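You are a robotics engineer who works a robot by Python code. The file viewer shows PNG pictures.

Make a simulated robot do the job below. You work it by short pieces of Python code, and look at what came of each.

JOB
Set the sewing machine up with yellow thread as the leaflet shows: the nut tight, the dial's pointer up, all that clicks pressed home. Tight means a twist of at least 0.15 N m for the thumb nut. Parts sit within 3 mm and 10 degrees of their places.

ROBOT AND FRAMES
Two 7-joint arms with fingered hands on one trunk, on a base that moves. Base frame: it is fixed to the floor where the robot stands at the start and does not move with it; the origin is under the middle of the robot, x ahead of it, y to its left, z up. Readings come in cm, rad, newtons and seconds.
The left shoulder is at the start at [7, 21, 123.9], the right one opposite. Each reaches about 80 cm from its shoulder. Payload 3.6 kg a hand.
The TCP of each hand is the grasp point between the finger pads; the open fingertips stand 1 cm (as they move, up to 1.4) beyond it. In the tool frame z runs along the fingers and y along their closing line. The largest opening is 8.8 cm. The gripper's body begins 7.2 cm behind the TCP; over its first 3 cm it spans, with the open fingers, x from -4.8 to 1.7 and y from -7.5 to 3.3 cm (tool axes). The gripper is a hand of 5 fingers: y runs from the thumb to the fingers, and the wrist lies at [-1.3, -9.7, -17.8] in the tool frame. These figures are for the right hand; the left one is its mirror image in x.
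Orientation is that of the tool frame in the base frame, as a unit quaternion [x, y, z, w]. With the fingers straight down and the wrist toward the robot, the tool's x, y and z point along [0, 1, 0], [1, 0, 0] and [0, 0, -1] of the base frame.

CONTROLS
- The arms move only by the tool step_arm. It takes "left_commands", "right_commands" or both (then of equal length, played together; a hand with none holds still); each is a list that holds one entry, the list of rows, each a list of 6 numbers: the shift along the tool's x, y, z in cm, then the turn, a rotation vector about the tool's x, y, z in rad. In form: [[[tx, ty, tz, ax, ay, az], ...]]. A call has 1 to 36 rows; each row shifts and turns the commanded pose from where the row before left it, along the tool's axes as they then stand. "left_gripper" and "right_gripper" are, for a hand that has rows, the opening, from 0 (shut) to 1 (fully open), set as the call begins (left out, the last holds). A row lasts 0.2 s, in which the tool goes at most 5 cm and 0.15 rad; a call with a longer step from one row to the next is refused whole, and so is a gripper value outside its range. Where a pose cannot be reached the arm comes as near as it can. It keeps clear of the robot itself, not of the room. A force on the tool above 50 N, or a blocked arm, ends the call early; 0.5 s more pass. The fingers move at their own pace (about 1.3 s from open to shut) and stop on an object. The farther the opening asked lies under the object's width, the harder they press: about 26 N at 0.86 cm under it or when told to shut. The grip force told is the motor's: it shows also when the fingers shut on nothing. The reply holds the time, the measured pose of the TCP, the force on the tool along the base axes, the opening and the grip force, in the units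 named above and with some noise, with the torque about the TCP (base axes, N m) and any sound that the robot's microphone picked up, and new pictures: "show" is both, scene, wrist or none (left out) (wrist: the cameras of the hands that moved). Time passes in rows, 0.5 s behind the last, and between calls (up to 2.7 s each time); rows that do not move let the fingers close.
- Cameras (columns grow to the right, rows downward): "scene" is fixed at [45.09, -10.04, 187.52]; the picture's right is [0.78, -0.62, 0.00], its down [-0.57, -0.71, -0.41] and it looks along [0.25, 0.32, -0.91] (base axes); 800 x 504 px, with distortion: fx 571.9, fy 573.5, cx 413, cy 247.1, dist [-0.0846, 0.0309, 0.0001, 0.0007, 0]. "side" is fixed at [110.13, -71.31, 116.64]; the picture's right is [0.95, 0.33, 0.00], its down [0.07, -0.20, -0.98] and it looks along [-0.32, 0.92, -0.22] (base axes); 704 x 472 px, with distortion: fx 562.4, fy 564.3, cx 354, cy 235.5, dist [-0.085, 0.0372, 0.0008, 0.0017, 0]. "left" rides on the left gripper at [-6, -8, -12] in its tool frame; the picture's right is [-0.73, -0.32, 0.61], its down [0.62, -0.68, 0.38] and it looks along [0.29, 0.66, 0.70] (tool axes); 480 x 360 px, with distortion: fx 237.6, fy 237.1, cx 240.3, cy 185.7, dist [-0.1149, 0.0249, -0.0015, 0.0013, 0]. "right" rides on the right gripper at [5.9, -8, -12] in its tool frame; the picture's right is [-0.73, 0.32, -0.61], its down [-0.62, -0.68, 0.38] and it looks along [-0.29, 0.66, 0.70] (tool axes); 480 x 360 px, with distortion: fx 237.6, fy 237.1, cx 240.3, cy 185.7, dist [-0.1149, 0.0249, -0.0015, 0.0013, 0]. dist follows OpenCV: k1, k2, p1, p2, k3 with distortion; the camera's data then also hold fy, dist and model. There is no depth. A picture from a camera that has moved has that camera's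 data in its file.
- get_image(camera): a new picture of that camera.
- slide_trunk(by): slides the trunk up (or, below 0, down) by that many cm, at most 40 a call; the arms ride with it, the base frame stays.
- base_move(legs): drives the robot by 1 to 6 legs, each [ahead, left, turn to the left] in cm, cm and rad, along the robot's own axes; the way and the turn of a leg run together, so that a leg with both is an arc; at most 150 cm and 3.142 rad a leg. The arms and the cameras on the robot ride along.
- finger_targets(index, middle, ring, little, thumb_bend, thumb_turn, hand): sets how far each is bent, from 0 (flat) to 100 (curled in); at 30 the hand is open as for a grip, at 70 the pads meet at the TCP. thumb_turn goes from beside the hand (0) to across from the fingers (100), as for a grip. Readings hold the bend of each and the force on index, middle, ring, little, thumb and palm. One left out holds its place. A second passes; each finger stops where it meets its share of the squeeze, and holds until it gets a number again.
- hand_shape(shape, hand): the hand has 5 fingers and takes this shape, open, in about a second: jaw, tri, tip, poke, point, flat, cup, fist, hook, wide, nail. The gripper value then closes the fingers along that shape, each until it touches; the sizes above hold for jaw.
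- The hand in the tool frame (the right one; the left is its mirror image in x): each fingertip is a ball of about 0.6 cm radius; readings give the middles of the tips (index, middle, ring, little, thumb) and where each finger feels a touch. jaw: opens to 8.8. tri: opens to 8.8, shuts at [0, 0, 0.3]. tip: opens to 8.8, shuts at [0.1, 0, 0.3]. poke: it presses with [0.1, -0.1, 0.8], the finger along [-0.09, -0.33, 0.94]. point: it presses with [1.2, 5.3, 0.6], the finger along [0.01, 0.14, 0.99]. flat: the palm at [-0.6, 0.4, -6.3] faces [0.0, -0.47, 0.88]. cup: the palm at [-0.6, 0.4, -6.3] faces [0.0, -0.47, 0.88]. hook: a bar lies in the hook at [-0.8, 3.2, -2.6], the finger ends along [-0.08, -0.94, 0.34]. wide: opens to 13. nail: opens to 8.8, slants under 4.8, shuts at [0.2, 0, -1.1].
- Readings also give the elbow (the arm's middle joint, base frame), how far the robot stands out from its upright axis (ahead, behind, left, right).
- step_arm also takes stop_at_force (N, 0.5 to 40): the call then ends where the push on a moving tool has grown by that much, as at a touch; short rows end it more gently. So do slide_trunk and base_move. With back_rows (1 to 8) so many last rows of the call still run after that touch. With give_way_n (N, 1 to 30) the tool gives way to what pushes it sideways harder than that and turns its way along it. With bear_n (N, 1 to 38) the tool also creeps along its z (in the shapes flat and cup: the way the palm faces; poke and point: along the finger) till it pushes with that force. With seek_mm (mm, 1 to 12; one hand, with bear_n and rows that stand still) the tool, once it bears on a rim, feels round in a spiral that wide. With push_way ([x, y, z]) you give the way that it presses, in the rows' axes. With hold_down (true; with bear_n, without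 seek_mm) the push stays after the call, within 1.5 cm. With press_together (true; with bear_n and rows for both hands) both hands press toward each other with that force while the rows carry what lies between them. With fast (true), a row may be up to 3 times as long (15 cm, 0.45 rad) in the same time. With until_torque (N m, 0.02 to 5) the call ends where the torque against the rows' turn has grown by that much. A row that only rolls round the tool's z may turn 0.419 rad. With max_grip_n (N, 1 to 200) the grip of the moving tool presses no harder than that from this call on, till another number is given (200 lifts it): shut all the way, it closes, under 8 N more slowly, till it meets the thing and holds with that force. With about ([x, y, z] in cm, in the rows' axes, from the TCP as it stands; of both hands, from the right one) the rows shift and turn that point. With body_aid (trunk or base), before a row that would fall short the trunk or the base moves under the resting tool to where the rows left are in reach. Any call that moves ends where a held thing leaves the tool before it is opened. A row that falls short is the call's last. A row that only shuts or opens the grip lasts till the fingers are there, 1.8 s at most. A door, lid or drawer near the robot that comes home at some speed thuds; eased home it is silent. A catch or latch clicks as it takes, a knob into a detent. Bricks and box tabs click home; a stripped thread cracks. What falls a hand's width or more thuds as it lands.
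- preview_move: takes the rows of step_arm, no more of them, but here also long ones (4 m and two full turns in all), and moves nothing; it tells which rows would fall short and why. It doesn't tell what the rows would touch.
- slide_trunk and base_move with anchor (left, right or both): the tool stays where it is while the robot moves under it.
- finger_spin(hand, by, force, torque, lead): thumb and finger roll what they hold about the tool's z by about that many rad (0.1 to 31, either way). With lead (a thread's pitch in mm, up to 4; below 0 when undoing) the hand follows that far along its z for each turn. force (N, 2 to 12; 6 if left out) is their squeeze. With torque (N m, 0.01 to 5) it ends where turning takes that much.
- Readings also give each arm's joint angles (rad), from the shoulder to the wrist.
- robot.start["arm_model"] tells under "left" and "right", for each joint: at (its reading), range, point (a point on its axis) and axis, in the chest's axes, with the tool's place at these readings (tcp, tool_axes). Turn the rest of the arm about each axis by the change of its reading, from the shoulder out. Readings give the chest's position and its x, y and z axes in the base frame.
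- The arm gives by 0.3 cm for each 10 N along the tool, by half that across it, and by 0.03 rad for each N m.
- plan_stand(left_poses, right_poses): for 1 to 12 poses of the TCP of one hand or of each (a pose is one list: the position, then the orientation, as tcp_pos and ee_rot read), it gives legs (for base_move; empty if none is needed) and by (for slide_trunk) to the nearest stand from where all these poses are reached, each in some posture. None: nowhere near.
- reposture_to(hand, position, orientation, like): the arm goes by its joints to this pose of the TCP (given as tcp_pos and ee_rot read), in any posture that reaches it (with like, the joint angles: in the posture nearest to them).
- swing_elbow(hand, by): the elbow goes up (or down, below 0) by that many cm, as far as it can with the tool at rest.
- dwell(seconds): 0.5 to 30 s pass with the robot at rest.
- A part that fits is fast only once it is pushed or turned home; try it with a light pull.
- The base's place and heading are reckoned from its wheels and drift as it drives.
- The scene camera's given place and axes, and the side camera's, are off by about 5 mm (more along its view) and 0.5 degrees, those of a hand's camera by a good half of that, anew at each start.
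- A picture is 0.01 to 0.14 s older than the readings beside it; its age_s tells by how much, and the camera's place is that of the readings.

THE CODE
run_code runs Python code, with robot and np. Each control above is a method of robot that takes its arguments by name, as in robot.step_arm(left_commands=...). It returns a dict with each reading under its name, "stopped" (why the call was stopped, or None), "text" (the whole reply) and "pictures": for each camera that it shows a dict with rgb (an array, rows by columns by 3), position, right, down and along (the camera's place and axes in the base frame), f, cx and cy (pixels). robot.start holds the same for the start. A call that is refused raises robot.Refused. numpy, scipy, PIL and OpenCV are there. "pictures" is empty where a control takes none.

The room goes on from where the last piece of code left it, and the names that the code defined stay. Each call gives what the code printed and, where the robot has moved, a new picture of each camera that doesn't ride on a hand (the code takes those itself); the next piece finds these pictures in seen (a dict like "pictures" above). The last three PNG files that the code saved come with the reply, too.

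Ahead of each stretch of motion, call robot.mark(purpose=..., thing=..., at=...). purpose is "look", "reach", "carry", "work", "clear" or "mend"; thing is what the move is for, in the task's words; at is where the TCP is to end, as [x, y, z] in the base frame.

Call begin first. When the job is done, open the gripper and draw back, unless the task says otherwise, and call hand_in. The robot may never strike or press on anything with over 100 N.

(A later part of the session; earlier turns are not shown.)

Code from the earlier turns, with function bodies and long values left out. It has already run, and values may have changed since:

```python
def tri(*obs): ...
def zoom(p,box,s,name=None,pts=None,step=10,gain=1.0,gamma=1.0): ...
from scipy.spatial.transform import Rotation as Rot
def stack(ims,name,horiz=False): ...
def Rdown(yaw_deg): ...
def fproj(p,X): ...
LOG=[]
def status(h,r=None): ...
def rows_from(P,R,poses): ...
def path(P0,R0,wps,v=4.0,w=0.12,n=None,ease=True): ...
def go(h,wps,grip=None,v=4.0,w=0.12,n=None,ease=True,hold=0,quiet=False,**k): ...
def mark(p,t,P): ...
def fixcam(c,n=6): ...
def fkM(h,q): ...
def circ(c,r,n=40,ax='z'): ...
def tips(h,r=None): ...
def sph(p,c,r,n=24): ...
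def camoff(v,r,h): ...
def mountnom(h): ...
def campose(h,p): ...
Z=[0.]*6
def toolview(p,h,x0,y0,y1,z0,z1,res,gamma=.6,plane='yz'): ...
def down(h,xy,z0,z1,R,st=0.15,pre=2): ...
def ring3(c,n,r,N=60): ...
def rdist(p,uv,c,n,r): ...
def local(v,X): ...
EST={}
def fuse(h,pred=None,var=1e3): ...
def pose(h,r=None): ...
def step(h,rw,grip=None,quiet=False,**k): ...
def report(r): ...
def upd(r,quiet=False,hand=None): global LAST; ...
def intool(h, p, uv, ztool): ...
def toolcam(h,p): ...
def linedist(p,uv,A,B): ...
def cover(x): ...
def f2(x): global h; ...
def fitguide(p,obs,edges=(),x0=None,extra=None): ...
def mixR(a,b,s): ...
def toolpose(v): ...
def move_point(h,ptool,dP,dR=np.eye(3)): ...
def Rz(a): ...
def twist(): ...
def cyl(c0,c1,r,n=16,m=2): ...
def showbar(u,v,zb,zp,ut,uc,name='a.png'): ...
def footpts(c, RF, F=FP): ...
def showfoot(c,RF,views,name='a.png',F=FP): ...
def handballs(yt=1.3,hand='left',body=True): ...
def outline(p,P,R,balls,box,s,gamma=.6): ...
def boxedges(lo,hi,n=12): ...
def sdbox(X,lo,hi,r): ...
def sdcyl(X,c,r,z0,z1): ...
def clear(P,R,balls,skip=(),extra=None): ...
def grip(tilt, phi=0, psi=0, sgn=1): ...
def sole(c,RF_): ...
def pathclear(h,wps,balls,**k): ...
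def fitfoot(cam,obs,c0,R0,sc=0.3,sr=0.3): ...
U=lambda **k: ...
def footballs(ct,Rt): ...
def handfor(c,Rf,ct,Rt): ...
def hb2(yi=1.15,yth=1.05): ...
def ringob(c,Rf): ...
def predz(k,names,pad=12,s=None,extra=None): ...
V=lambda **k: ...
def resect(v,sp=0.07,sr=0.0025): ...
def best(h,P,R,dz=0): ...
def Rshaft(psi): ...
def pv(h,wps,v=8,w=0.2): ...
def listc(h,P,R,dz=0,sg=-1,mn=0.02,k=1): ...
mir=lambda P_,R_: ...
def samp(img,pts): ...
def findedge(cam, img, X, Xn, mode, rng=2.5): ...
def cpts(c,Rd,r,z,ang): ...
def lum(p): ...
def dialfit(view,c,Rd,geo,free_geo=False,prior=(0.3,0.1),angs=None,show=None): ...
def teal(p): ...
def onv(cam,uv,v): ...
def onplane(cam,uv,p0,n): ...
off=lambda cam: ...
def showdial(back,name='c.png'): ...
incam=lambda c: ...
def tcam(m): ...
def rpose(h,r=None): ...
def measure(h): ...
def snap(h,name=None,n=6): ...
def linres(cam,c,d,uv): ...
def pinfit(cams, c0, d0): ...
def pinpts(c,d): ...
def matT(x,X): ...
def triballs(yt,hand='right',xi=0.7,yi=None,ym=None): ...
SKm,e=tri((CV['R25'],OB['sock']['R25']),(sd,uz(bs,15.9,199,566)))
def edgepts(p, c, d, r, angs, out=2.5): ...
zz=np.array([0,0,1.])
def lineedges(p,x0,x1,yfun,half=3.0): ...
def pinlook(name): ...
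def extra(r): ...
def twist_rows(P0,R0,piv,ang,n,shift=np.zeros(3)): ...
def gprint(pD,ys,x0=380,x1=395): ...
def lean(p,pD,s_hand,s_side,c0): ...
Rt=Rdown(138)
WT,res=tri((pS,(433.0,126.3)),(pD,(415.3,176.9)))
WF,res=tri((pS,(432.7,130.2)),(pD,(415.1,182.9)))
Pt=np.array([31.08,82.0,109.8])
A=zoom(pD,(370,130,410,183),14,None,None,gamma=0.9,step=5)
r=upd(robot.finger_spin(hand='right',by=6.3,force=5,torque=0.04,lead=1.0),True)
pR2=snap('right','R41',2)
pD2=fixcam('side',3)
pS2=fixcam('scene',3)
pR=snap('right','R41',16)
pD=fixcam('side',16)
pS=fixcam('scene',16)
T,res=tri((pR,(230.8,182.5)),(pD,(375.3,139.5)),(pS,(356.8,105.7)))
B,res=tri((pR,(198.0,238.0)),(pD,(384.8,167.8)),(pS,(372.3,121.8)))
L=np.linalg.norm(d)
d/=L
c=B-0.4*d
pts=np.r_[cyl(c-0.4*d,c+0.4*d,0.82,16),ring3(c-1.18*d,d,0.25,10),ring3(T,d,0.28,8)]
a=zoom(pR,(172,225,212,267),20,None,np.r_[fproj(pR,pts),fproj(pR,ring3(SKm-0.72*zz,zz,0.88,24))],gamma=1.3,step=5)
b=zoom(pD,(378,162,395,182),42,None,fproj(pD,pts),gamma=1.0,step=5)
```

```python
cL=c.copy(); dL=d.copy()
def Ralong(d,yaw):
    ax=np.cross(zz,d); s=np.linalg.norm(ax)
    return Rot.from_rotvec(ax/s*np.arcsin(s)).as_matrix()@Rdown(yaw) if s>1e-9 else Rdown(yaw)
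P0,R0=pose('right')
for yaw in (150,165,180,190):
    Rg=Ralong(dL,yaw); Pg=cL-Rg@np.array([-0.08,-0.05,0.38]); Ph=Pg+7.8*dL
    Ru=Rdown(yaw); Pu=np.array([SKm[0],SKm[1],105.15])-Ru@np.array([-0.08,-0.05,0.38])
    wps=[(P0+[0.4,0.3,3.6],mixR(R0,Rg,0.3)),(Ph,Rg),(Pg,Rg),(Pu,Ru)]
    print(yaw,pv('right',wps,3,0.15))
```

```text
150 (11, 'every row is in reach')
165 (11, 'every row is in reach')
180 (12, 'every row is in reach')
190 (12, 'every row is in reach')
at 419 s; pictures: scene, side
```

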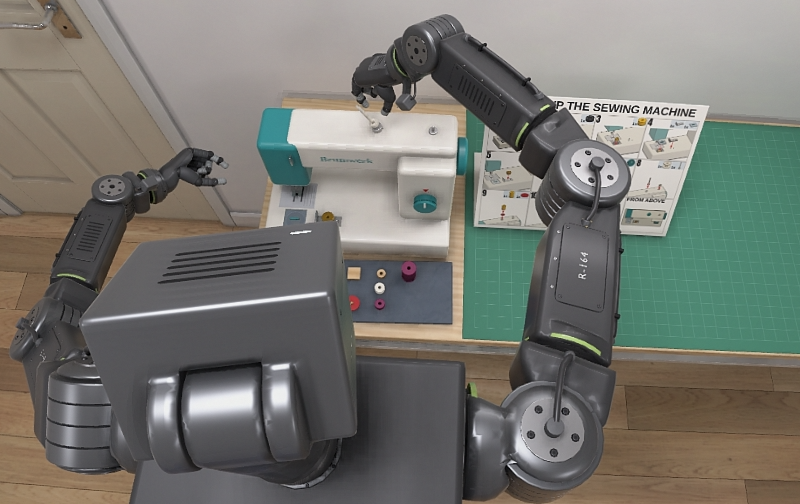

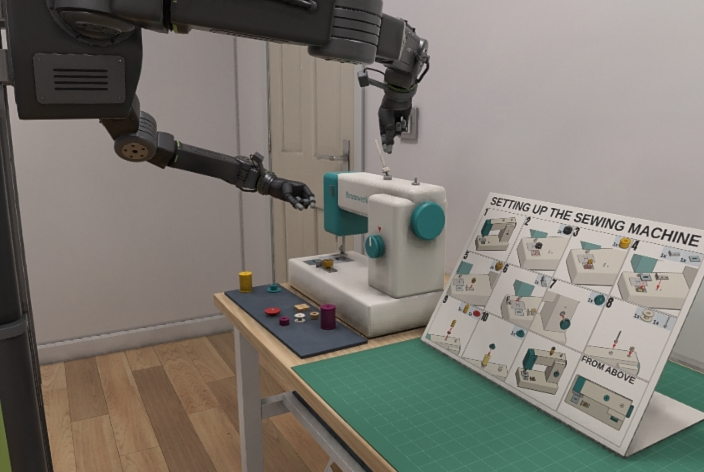

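```python
def segdist(balls,P,R,a,b,rad):
    W=P+balls[:,:3]@R.T; ab=b-a; t=np.clip((W-a)@ab/(ab@ab),0,1)
    return (np.linalg.norm(W-(a+t[:,None]*ab),axis=1)-balls[:,3]-rad).min()
P0,R0=pose('right')
Rg=Ralong(dL,180); Pg=cL-Rg@np.array([-0.08,-0.05,0.38]); Ph=Pg+8.0*dL
wps=[(P0+[0.3,0.4,2.0],mixR(R0,Rg,0.1)),(P0+[-0.6,0.0,3.8],mixR(R0,Rg,0.5)),(Ph,Rg)]
hb=handballs(1.7,'right')
ps=path(P0,R0,wps,v=1.2,w=0.08)
print([round(segdist(hb,P,R,cL,T,0.3),2) for P,R in [(P0,R0)]+ps])
if min(segdist(hb,P,R,cL,T,0.3) for P,R in ps)>0.45:
    mark('mend','spool pin',Ph)
    r=step('right',rows_from(P0,R0,ps))
    r=upd(robot.hand_shape(shape='tri',hand='right'),True); extra(r)
    pR=snap('right','R42',12); pD=fixcam('side',8)
    pts=np.r_[cyl(cL-0.4*dL,cL+0.4*dL,0.82,16),ring3(T,dL,0.28,8)]
    a=zoom(pR,(150,215,240,280),11,None,fproj(pR,pts),gamma=1.0,step=10)
    b=zoom(pD,(355,115,410,183),11,None,fproj(pD,pts),gamma=0.9,step=5)
    stack([a,b],'a.png',True)
```

```text
[np.float64(0.55), np.float64(0.77), np.float64(1.19), np.float64(1.58), np.float64(1.59), np.float64(1.51), np.float64(1.2), np.float64(0.85), np.float64(0.81), np.float64(1.13), np.float64(1.26)]
right P [ 27.56  80.39 113.11] y [-0.937, 0.031, -0.347] z [0.347, 0.171, -0.922] F [ 0.   0.  -0.3] M [-0.01 -0.01 -0.03] w 2.22 grip 0.0 ff [0.1, 0.0, 0.0, 0.1, 0.0, 0.0] q [1.6, 0.06, -1.58, 0.96, 1.66, -1.25, -0.73]
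  t=422.1 stopped: None []
  meas-pred [-0.05  0.05  0.16]
['right_fingertips: [[0.67, 4.82, 0.22], [-0.72, 4.63, 0.39], [-2.1, -0.6, -4.75], [-3.11, -0.67, -5.22], [-0.02, -4.89, 0.07]]']
at 427 s; pictures: scene, side, a.png
```

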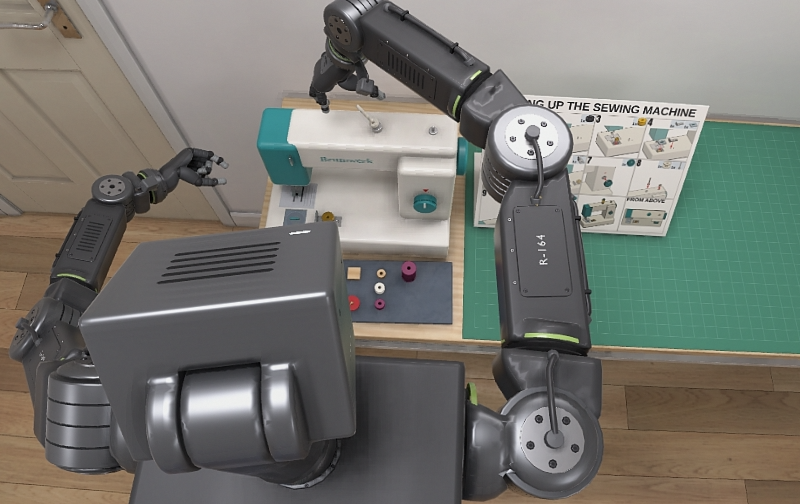

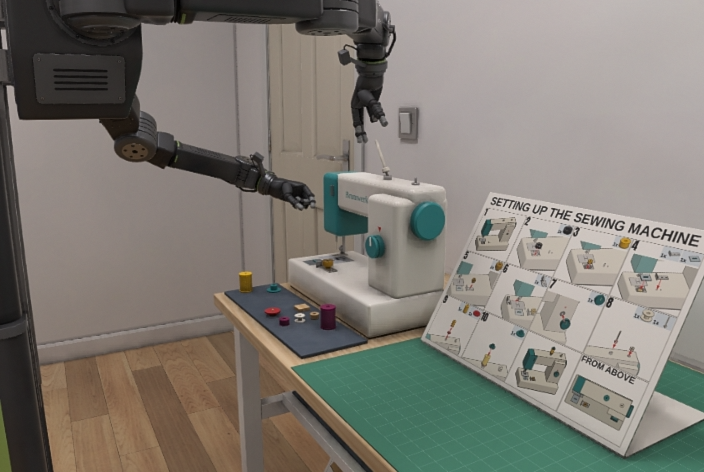

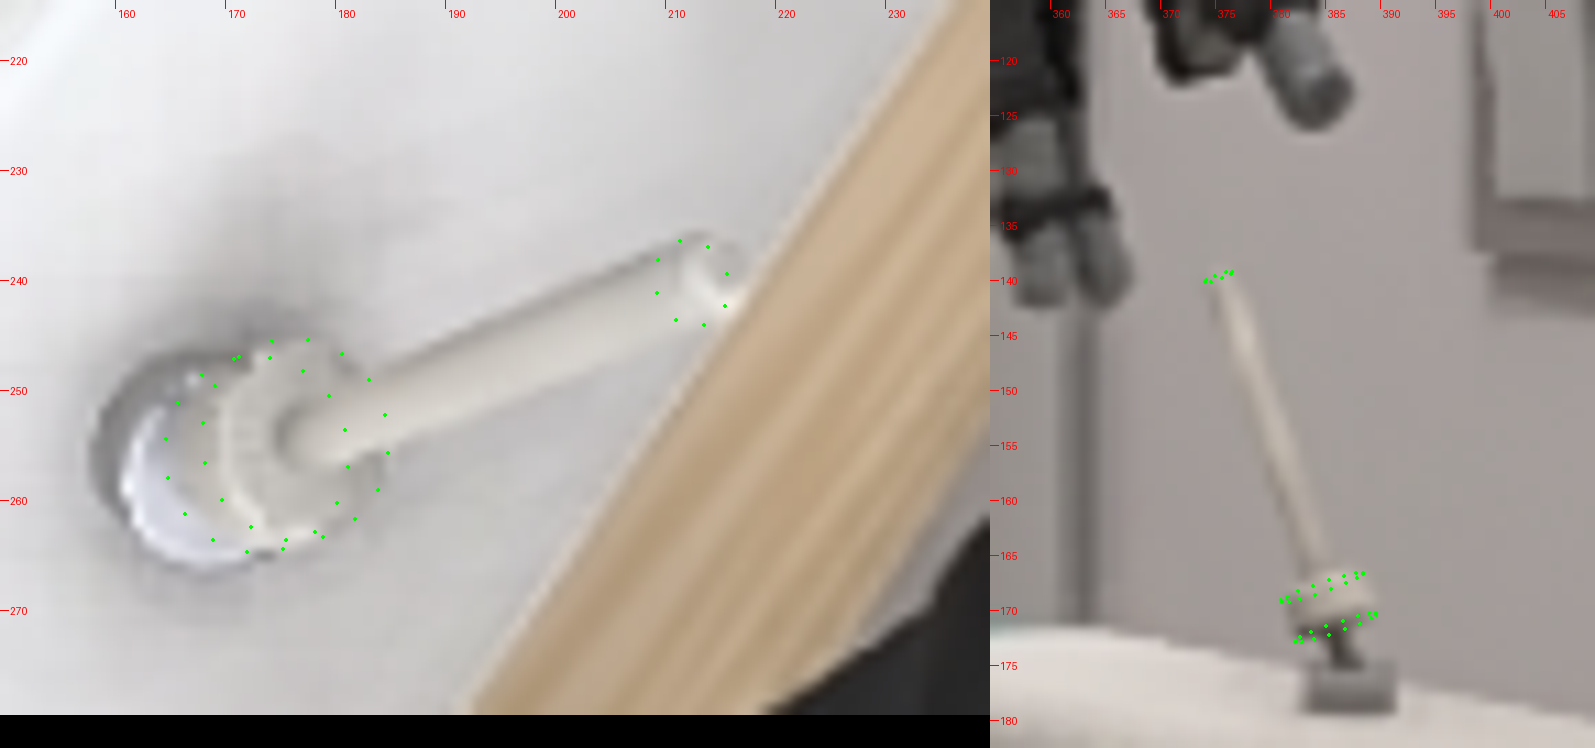

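```python
Pg2=Pg+0.22*dL
mark('mend','spool pin',Pg2)
r=go('right',[(Pg+3.0*dL,Rg),(Pg2,Rg)],grip=0.30,v=1.1,hold=1); extra(r)
pR=snap('right','R43',12); pD=fixcam('side',8)
P,R=pose('right')
pts=np.r_[cyl(cL-0.4*dL,cL+0.4*dL,0.82,16)]
ct=P+R@np.array([-0.08,-0.05,0.42]); dt=-R[:,2]
pts2=ring3(ct+0.4*dt,dt,0.8,24)
a=zoom(pR,(195,205,265,260),14,None,fproj(pR,pts2),gamma=0.8,step=5)
b=zoom(pD,(365,150,405,183),22,None,np.r_[fproj(pD,pts),fproj(pD,P+np.array(r['right_fingertips'])[[0,1,4]]@R.T)],gamma=0.9,step=5)
stack([a,b],'a.png',True)
```

```text
right P [ 30.34  81.58 105.82] y [-0.938, 0.031, -0.346] z [0.346, 0.17, -0.923] F [-0.3   0.94  0.1 ] M [-0.01 -0.01 -0.06] w 2.72 grip 0.0 ff [0.1, 0.0, 0.1, 0.0, 0.0, 0.1] q [1.47, 0.09, -1.6, 0.92, 1.6, -1.15, -0.82]
  t=430.0 stopped: None []
  meas-pred [ 0.1  -0.14  0.04]
['right_fingertips: [[0.66, 1.92, 0.26], [-0.63, 1.9, 0.24], [-2.08, -0.6, -4.61], [-3.11, -0.67, -5.22], [-0.01, -1.98, 0.26]]']
at 430 s; pictures: scene, side, a.png
```

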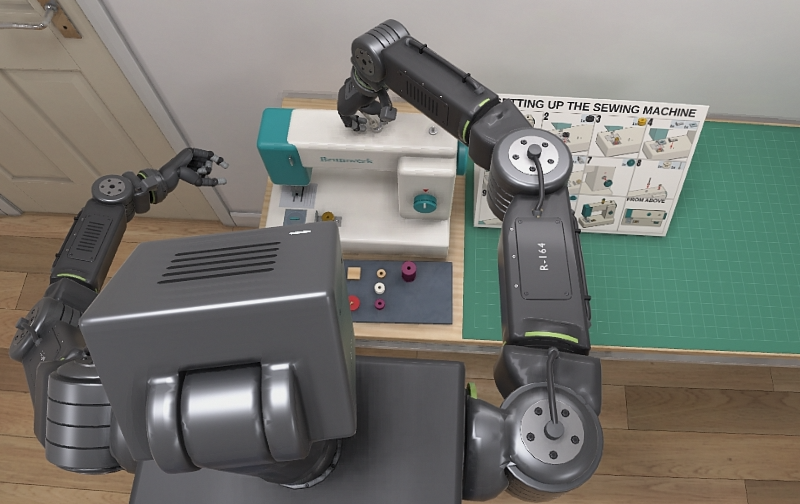

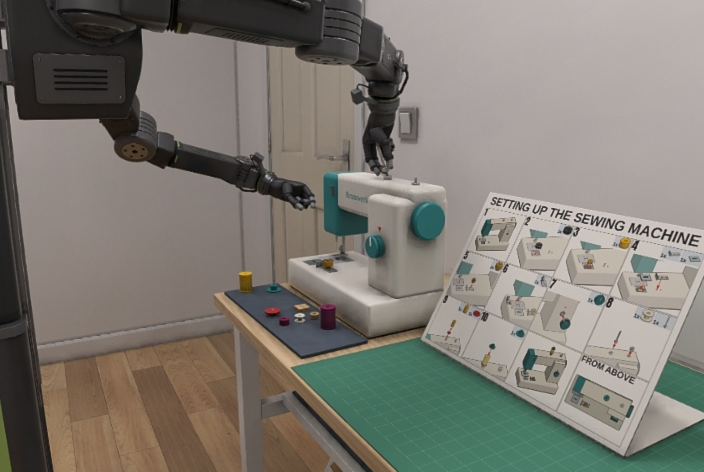

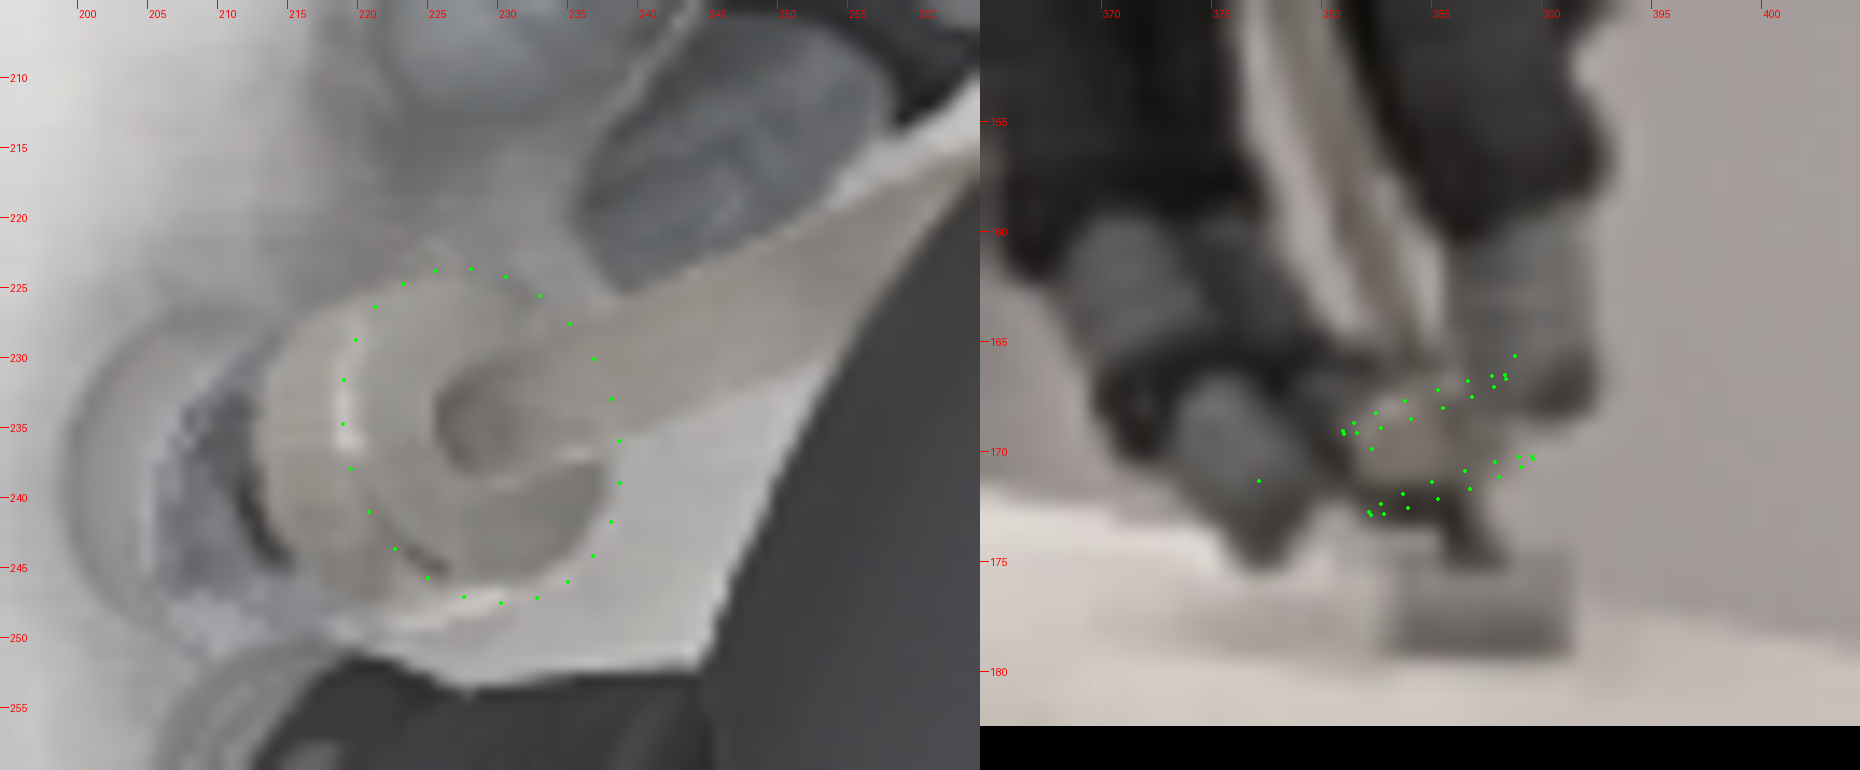

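```python
r=step('right',[Z]*6,grip=0,max_grip_n=9); extra(r)
pR=snap('right','R44',12); pD=fixcam('side',8)
P,R=pose('right')
ct=P+R@np.array([-0.08,-0.05,0.42]); dt=-R[:,2]
pts2=np.r_[ring3(ct+0.4*dt,dt,0.8,24),[ct+k*dt for k in np.arange(1,4,0.5)]]
a=zoom(pR,(195,205,265,260),14,None,fproj(pR,pts2),gamma=0.8,step=5)
b=zoom(pD,(365,150,405,183),22,None,fproj(pD,np.array([ct+k*dt for k in np.arange(-1,4,0.5)])),gamma=0.9,step=5)
stack([a,b],'a.png',True)
```

```text
right P [ 30.34  81.56 105.82] y [-0.938, 0.031, -0.347] z [0.347, 0.17, -0.923] F [-0.61  0.39  0.4 ] M [ 0.02 -0.05  0.02] w 0.99 grip 6.6 ff [2.6, 3.3, 0.0, 0.1, 5.7, 0.0] q [1.46, 0.09, -1.6, 0.92, 1.6, -1.15, -0.82]
  t=432.2 stopped: None []
  meas-pred [ 0.02 -0.04  0.  ]
['right_mean force: [-0.27, 0.23, 0.23]', 'right_fingertips: [[0.69, 0.73, 0.31], [-0.83, 0.94, 0.32], [-2.05, -0.63, -5.23], [-2.94, -0.69, -5.68], [0.0, -1.29, 0.23]]', 'right_touch: [[0.33, 0.38, 0.29], [-0.65, 0.49, 0.31], -, -, [-0.06, -0.96, 0.2]]']
at 432 s; pictures: scene, side, a.png
```

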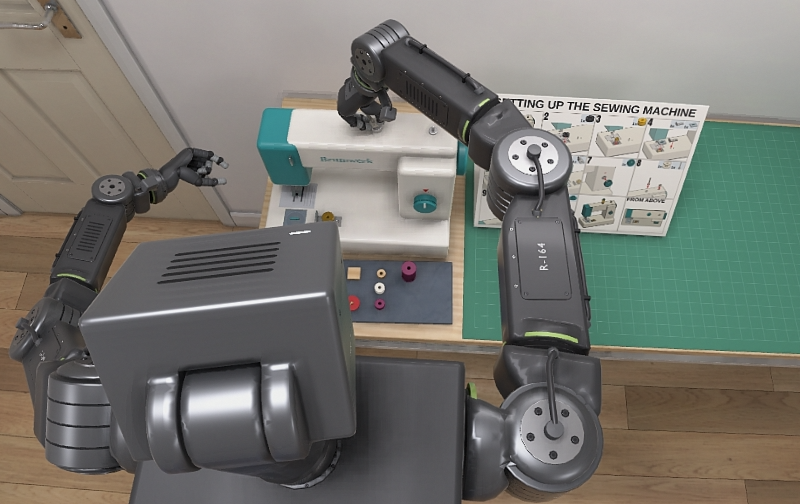

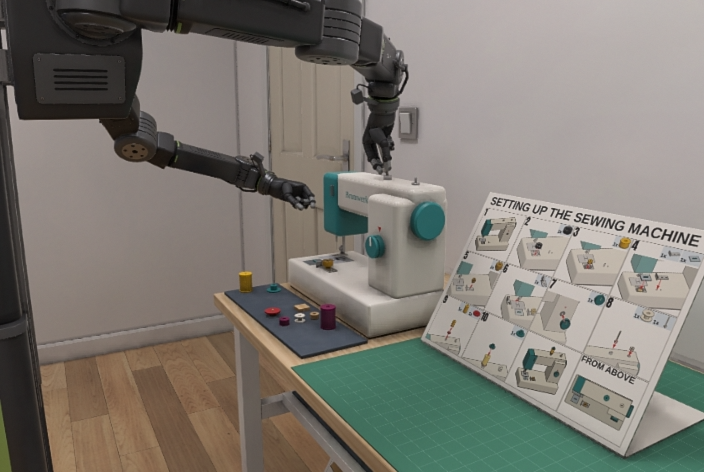

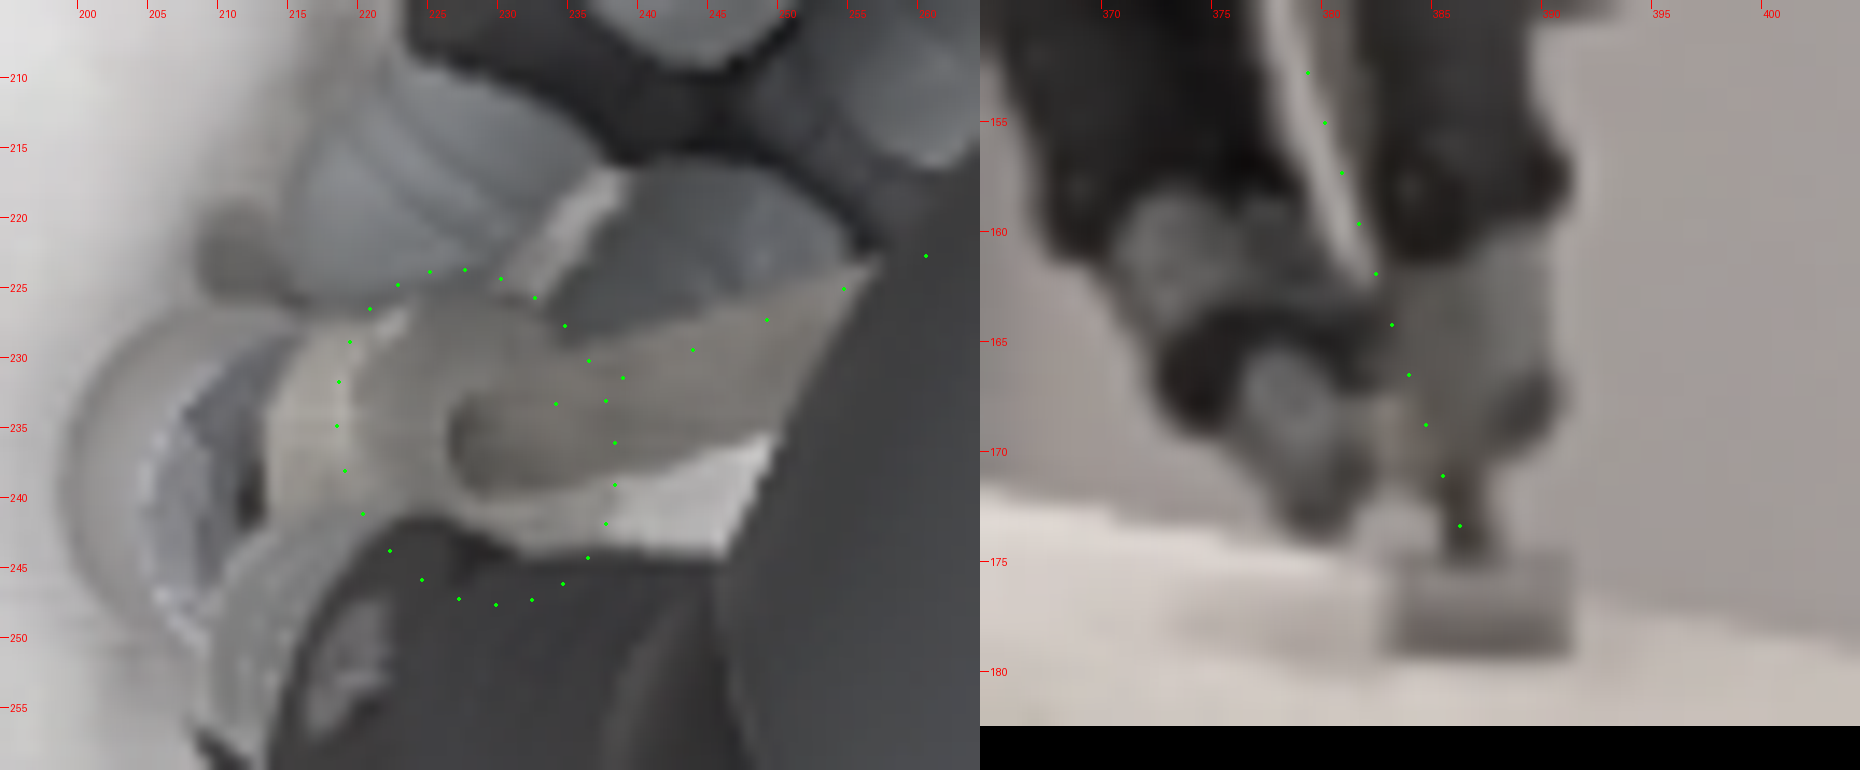

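```python
P0,R0=pose('right')
l=lean(pR,pD,-0.28,-0.27,cL+0.4*dL); dn=np.r_[l,1]; dn/=np.linalg.norm(dn); print(l,dn,R0.T@dn)
dn=(dn*2+dL)/3; dn/=np.linalg.norm(dn)
ax=np.cross(dn,zz); s=np.linalg.norm(ax); rv=ax/s*np.arcsin(s)
cn=P0+R0@np.array([-0.14,-0.12,0.42]); se=cn-1.2*dn; print('collar',cn,'stub end',se)
ps=[]
for t in (0.1,0.25,0.45,0.65,0.85,1.0):
    dR=Rot.from_rotvec(rv*t).as_matrix(); ps.append((se+dR@(P0-se)+t*np.array([0,0,-0.1]),dR@R0))
mark('mend','spool pin',ps[-1][0])
r=step('right',rows_from(P0,R0,ps)+[Z]*2,stop_at_force=4); extra(r)
def pinlook2(name):
    pR=snap('right',name,10); pD=fixcam('side',10)
    a=zoom(pR,(195,205,265,260),14,None,fproj(pR,np.array([SKm+[0,0,z] for z in np.arange(-0.75,5,0.25)])),gamma=0.8,step=5)
    b=zoom(pD,(368,146,406,183),21,None,fproj(pD,np.array([SKm+[0,0,z] for z in np.arange(2,6,0.5)])),gamma=0.9,step=5)
    stack([a,b],'a.png',True); return pR,pD
pR,pD=pinlook2('R45')
```

```text
[-0.31 -0.14] [-0.3  -0.14  0.95] [-0.04 -0.05 -1.  ]
collar [ 30.6   81.77 105.5 ] stub end [ 30.97  81.94 104.37]
right P [ 30.87  81.85 105.82] y [-0.999, 0.006, -0.037] z [0.038, 0.024, -0.999] F [-0.01 -0.14  2.  ] M [0.   0.04 0.  ] w 0.9 grip 9.4 ff [3.6, 5.7, 0.1, 0.1, 7.9, 0.0] q [1.35, 0.15, -1.38, 0.78, 1.82, -1.17, -1.07]
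  t=434.0 stopped: None []
  meas-pred [ 0.07  0.11 -0.13]
['right_mean force: [-0.9, 0.79, 2.32]', 'right_fingertips: [[0.69, 0.73, 0.31], [-0.7, 0.85, 0.31], [-2.11, -0.31, -5.48], [-3.09, -0.4, -6.05], [0.0, -1.29, 0.23]]', 'right_touch: [[0.55, 0.36, 0.29], [-0.53, 0.67, 0.33], -, -, [0.0, -0.91, 0.25]]']
at 434 s; pictures: scene, side, a.png
```

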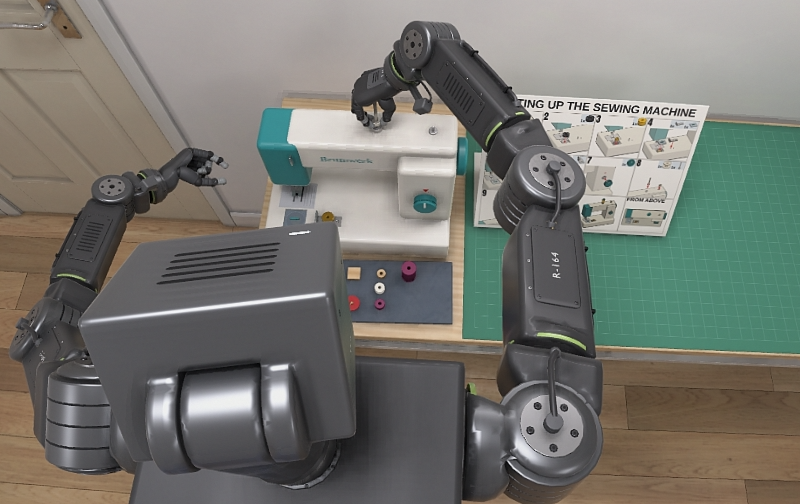

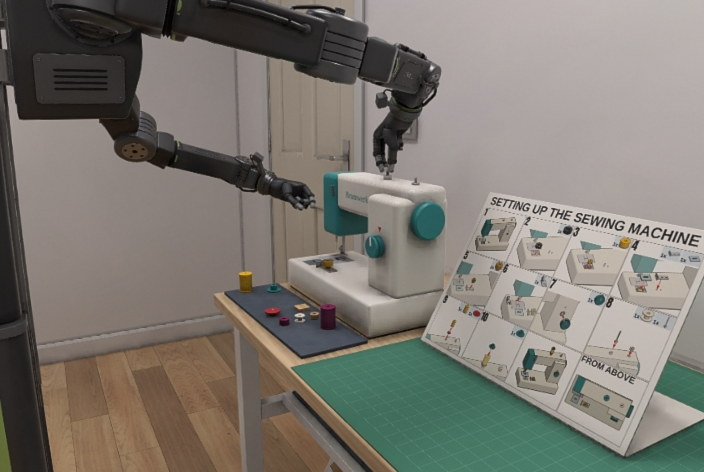

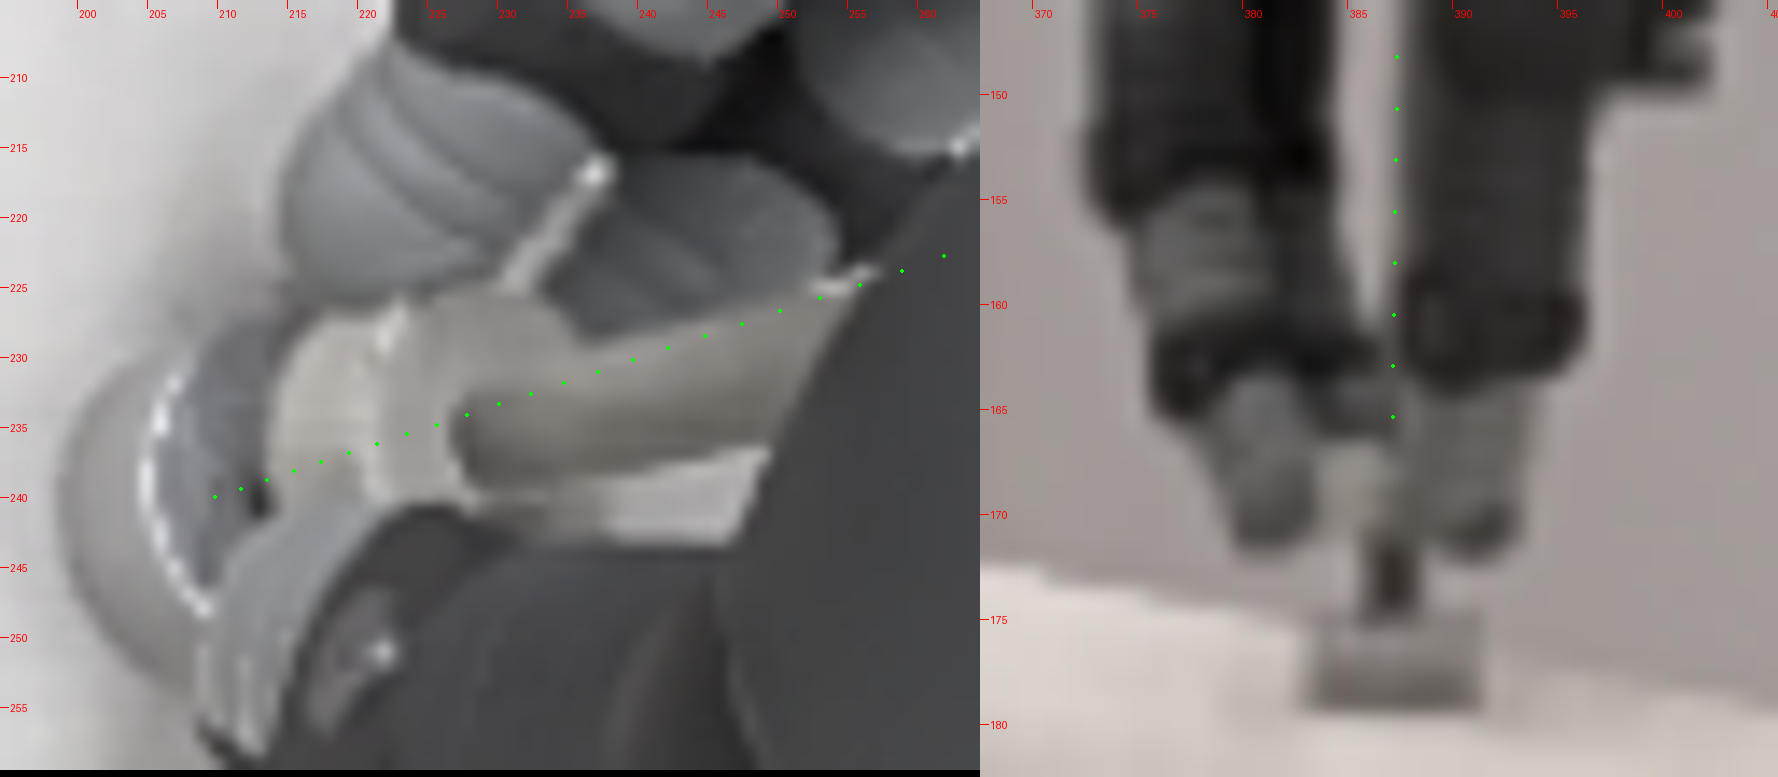

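```python
def yawof(R): return np.degrees(np.arctan2(R[1,1],R[0,1]))%360
P0,R0=pose('right')
piv=P0+R0@np.array([-0.14,-0.12,0.42]); print(piv)
rw=twist_rows(P0,R0,piv,np.radians(yawof(R0)-58),20,np.array([-0.05,-0.06,0]))+[Z]*2
t=robot.preview_move(right_commands=[rw])['text'].split('\n')[0]; print(t)
if t.startswith('every'):
    mark('work','spool pin',P0)
    pw=(R0.T@np.array([0,0,-1.])).tolist()
    r=step('right',rw,bear_n=3,push_way=pw,until_torque=0.15)
    print(pose('right')[0]-P0); extra(r)
    pR,pD=pinlook2('R46'); gprint(pD,range(164,178))
```

```text
[ 31.01  82.   105.41]
every row is in reach
right P [ 30.94  82.22 105.5 ] y [0.528, 0.848, -0.043] z [-0.006, -0.047, -0.999] F [-0.76 -0.8   3.2 ] M [-0.01 -0.01 -0.02] w 0.96 grip 9.1 ff [3.3, 5.9, 0.2, 0.1, 8.0, 0.0] q [1.52, 0.02, -1.79, 1.09, 1.02, -1.44, 1.72]
  t=438.6 stopped: None []
  meas-pred [ 0.04  0.08 -0.32]
[ 0.07  0.37 -0.32]
['right_mean force: [-0.09, -0.39, 2.54]', 'right_fingertips: [[0.69, 0.73, 0.31], [-0.73, 0.77, 0.25], [-2.11, -0.31, -5.48], [-3.09, -0.4, -6.05], [0.02, -1.4, 0.17]]', 'right_touch: [[0.37, 0.46, 0.34], [-0.57, 0.46, 0.23], -, -, [-0.15, -0.94, 0.29]]']
    [380 381 382 383 384 385 386 387 388 389 390 391 392 393 394]
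164 [ 54  60  72 126 154 155  79  68  78 130 157 151  80  25   4]
165 [ 68  64  63 102 149 155  78  69  79 132 156 122  68  31  20]
166 [ 68  68  66  85 136 155  77  62  78 132 131  67  50  49  60]
167 [ 67  68  67  70 114 153  77  53  70 121  75  49  74  81  88]
168 [ 68  73  71  65  98 141  87  62  62  81  71  82  94  91  92]
169 [74 74 70 63 74 98 98 97 84 65 70 82 87 86 83]
170 [69 70 65 58 68 88 93 94 80 60 67 77 80 80 76]
171 [52 65 60 55 71 87 87 89 76 58 57 69 73 74 74]
172 [ 62 100 104 113 123 121  71  69  77 100  88  69  64  67  96]
173 [133 149 149 149 153 153  81  33  58 129 150 105  71 105 134]
174 [149 149 148 146 146 148  82  34  62 132 152 146 151 151 150]
175 [165 158 153 134 118 121  92  79  86 114 118 113 148 149 148]
176 [171 170 168 142 113 118 116 119 118 119 115 118 149 148 146]
177 [163 163 162 136 107 106 107 109 109 109 112 120 157 155 150]
at 439 s; pictures: scene, side, a.png
```

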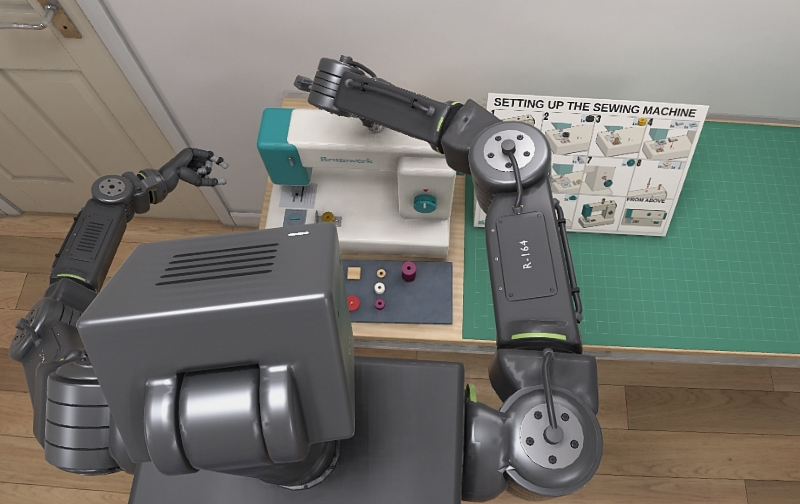

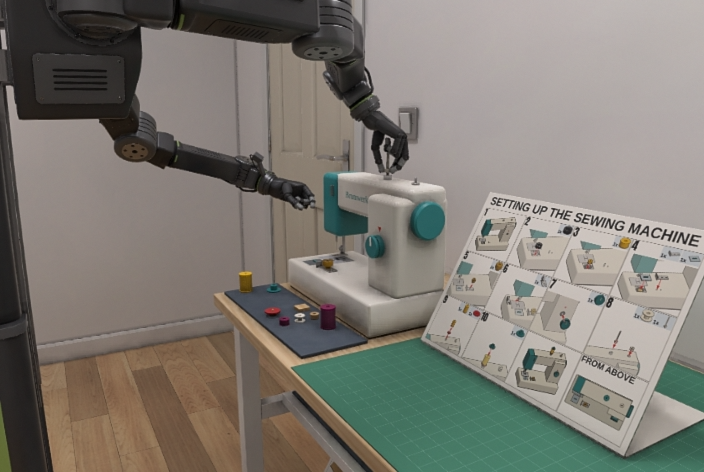

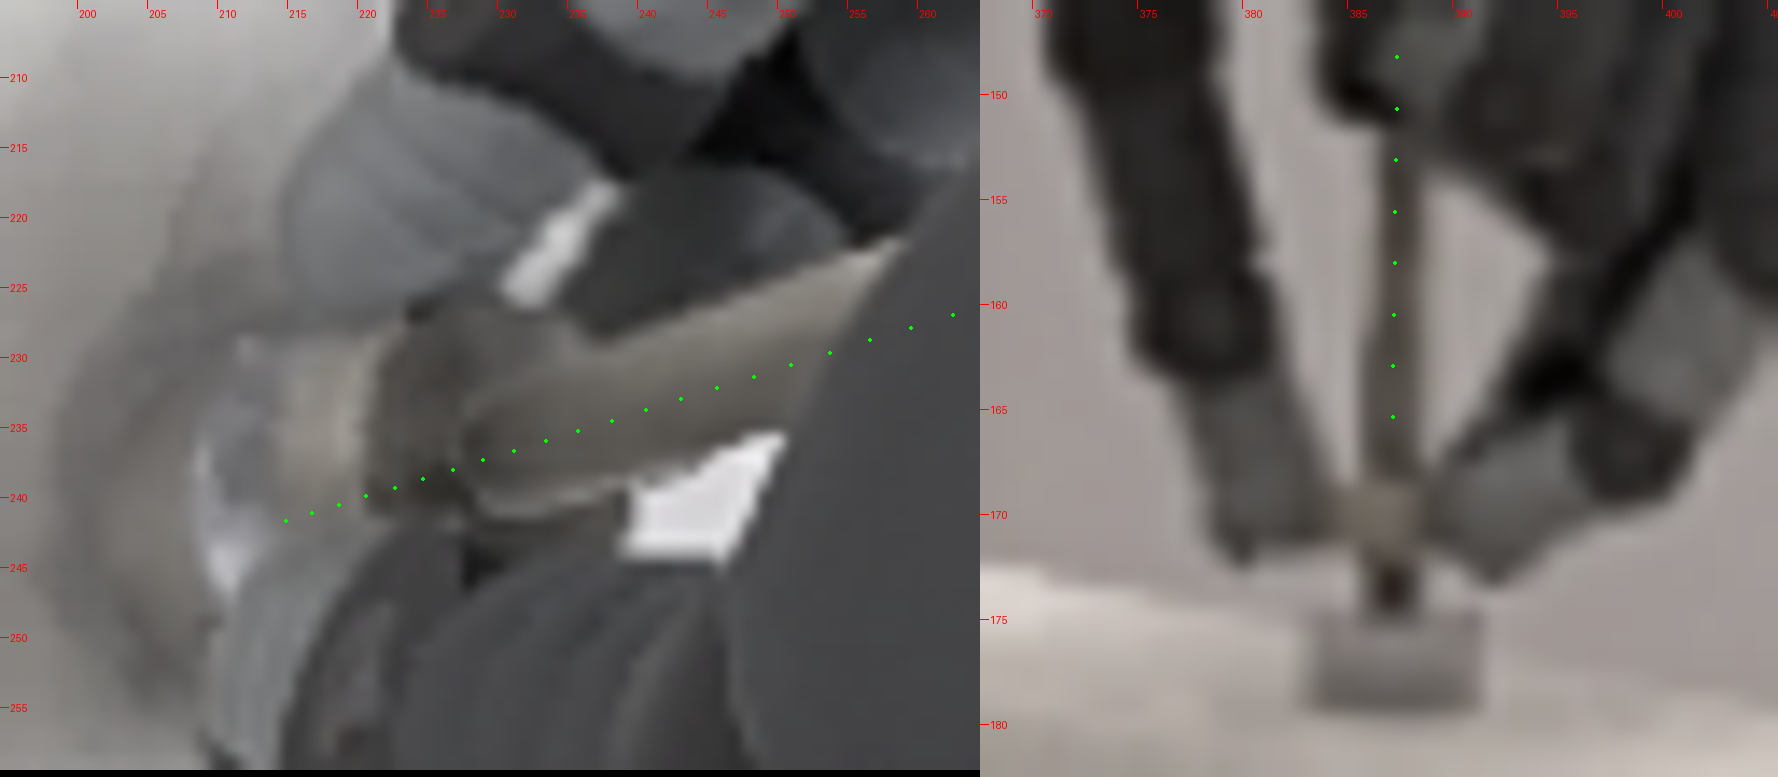

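```python
P0,R0=pose('right')
r=step('right',rows_from(P0,R0,[(P0+[0,0,z],R0) for z in (0.17,0.36)])+[Z]*2)
print(pose('right')[0]-P0); extra(r)
pR,pD=pinlook2('R47'); gprint(pD,range(168,177))
```

```text
right P [ 30.99  82.19 105.79] y [0.527, 0.849, -0.042] z [-0.004, -0.047, -0.999] F [ 0.11 -0.43 -0.1 ] M [-0.01  0.03  0.  ] w 0.96 grip 6.4 ff [2.1, 4.8, 0.0, 0.1, 5.4, 0.0] q [1.56, 0.02, -1.85, 1.09, 1.08, -1.4, 1.75]
  t=439.8 stopped: None []
  meas-pred [ 0.05 -0.03 -0.07]
[ 0.05 -0.03  0.29]
['right_mean force: [0.34, -0.28, -1.68]', 'right_fingertips: [[0.69, 0.73, 0.31], [-0.67, 0.87, 0.24], [-2.11, -0.31, -5.48], [-3.09, -0.4, -6.05], [0.1, -1.4, 0.29]]', 'right_touch: [[0.39, 0.37, 0.27], [-0.47, 0.45, 0.3], -, -, [-0.02, -0.89, 0.21]]']
    [380 381 382 383 384 385 386 387 388 389 390 391 392 393 394]
168 [ 78  76  70  65  88 112 114 114 101  81  76  89  93  88  82]
169 [ 73  72  65  58  76  94 102 104  91  70  68  79  83  83  80]
170 [ 61  65  57  60  78  93 100 102  87  62  60  67  74  77  86]
171 [ 74  95  98 107  96  93  80  82  79  86  95  62  63  68 105]
172 [134 145 147 151 142 137  63  50  75 128 145  89  94 114 137]
173 [148 149 149 150 152 155  61  34  72 138 156 146 148 150 149]
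174 [148 146 148 146 148 149  60  38  68 132 148 144 150 150 148]
175 [166 157 153 138 124 123  83  77  79 114 119 112 147 148 147]
176 [171 169 167 141 114 120 117 120 117 121 120 122 149 148 146]
at 440 s; pictures: scene, side, a.png
```

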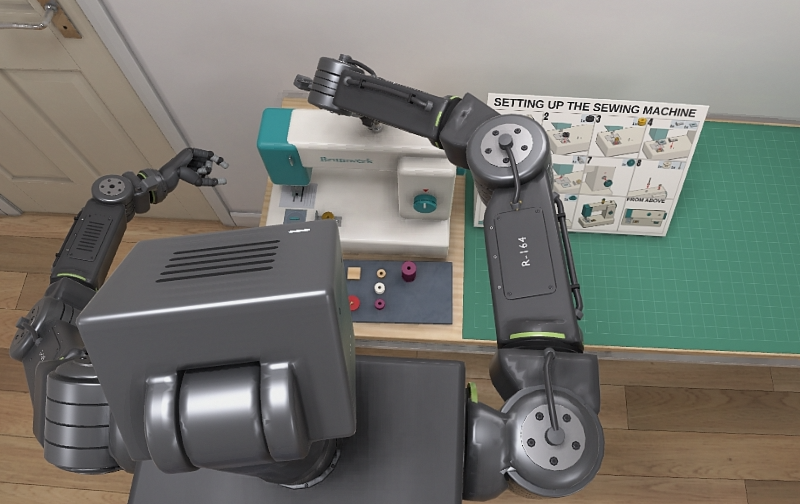

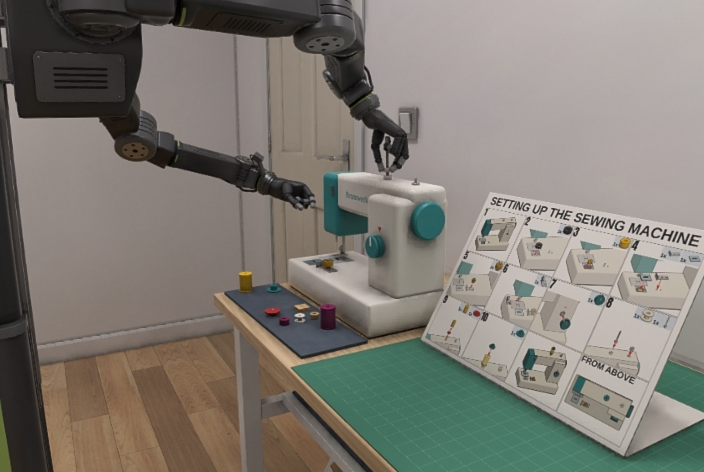

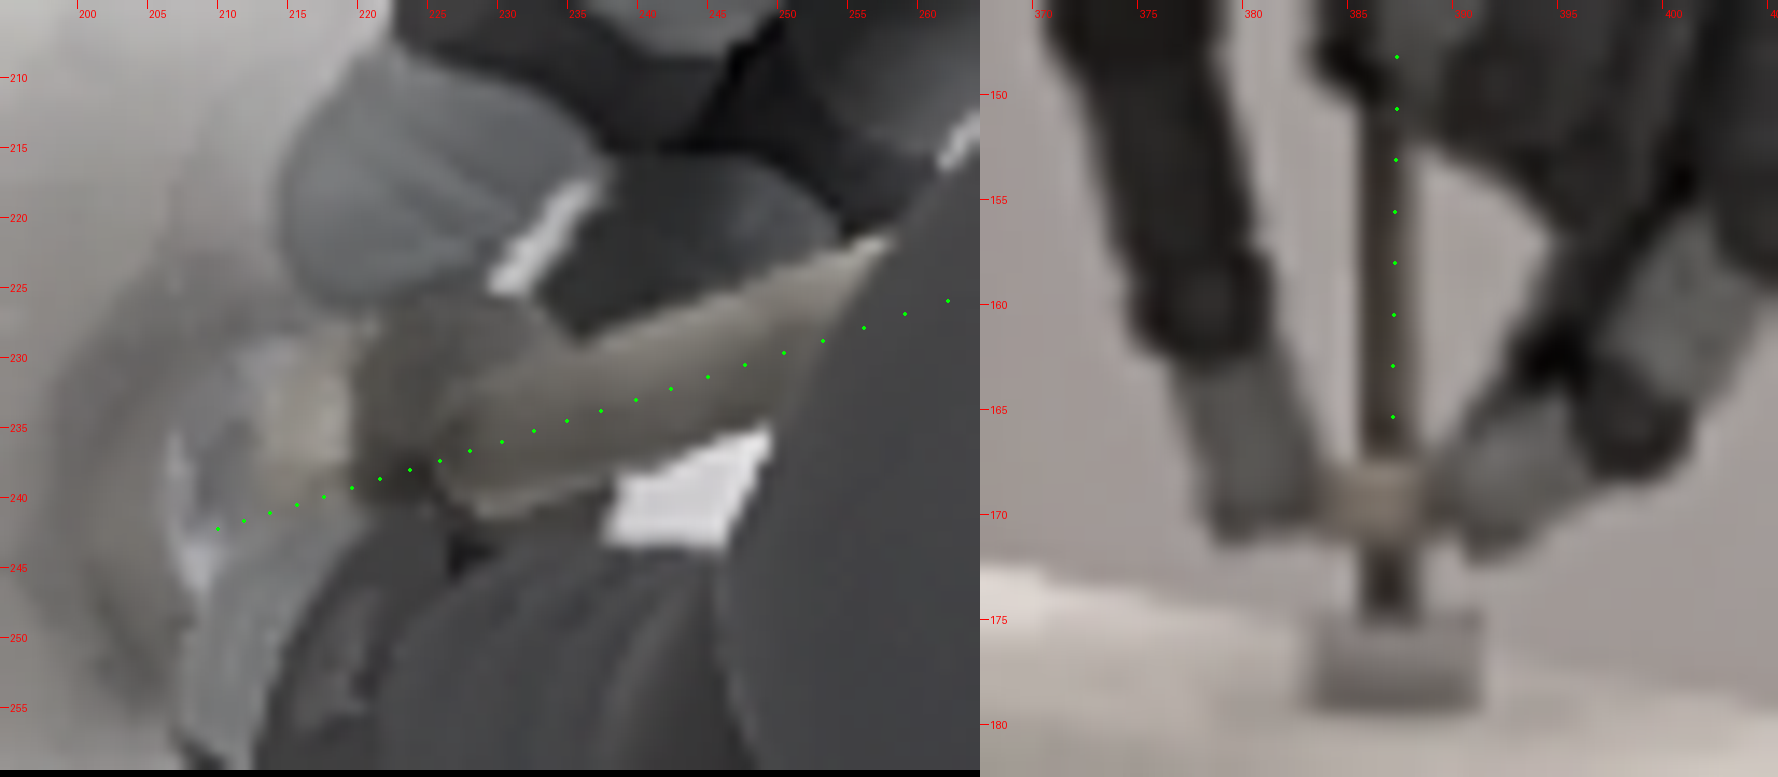

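```python
P0,R0=pose('right')
pw=(R0.T@np.array([0,0,-1.])).tolist()
d=R0.T@np.array([0.0,0.04,-0.15])
mark('work','spool pin',P0+[0,0,-0.9])
r=step('right',[Z]+[[*d,0,0,0]]*2+[Z]*4,grip=0,max_grip_n=17,bear_n=12,push_way=pw)
print(pose('right')[0]-P0); extra(r)
pR,pD=pinlook2('R48'); gprint(pD,range(168,177))
```

```text
right P [ 30.86  82.39 105.23] y [0.527, 0.849, -0.039] z [-0.004, -0.043, -0.999] F [-1.62  0.17 10.9 ] M [-0.02 -0.03 -0.02] w 0.88 grip 17.5 ff [8.2, 13.1, 0.0, 0.0, 16.6, 0.0] q [1.54, 0.01, -1.85, 1.07, 1.07, -1.39, 1.74]
  t=441.5 stopped: None []
  meas-pred [-0.14  0.12 -0.27]
[-0.14  0.2  -0.57]
['right_mean force: [-1.25, 0.62, 10.15]', 'right_fingertips: [[0.64, 0.47, 0.26], [-0.74, 0.69, 0.1], [-2.11, -0.31, -5.48], [-3.09, -0.4, -6.05], [-0.05, -1.41, 0.13]]', 'right_touch: [[0.41, 0.26, 0.41], [-0.63, 0.46, 0.17], -, -, [-0.06, -1.01, 0.21]]']
    [380 381 382 383 384 385 386 387 388 389 390 391 392 393 394]
168 [ 63  66  64  63 118 154  55  40  75 133  76  51  57  74  77]
169 [ 63  64  63  62  89 113  91  89  91 102  81  91  94  82  82]
170 [ 67  69  64  63  85 104  98  92  79  71  80  90  93  89  85]
171 [66 66 60 54 79 99 96 90 77 66 75 82 86 85 80]
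172 [58 65 57 56 80 95 88 81 72 62 68 77 82 83 82]
173 [ 41  62  58  70 118 141  79  45  68  81  69  66  69  79 115]
174 [ 82 121 121 131 139 137  57  36  75 147 130  63  63  81 130]
175 [167 162 154 134 112 105  75  79  88 118 121 105 144 149 149]
176 [171 169 167 142 116 120 115 120 119 120 117 115 150 150 147]
at 442 s; pictures: scene, side, a.png
```

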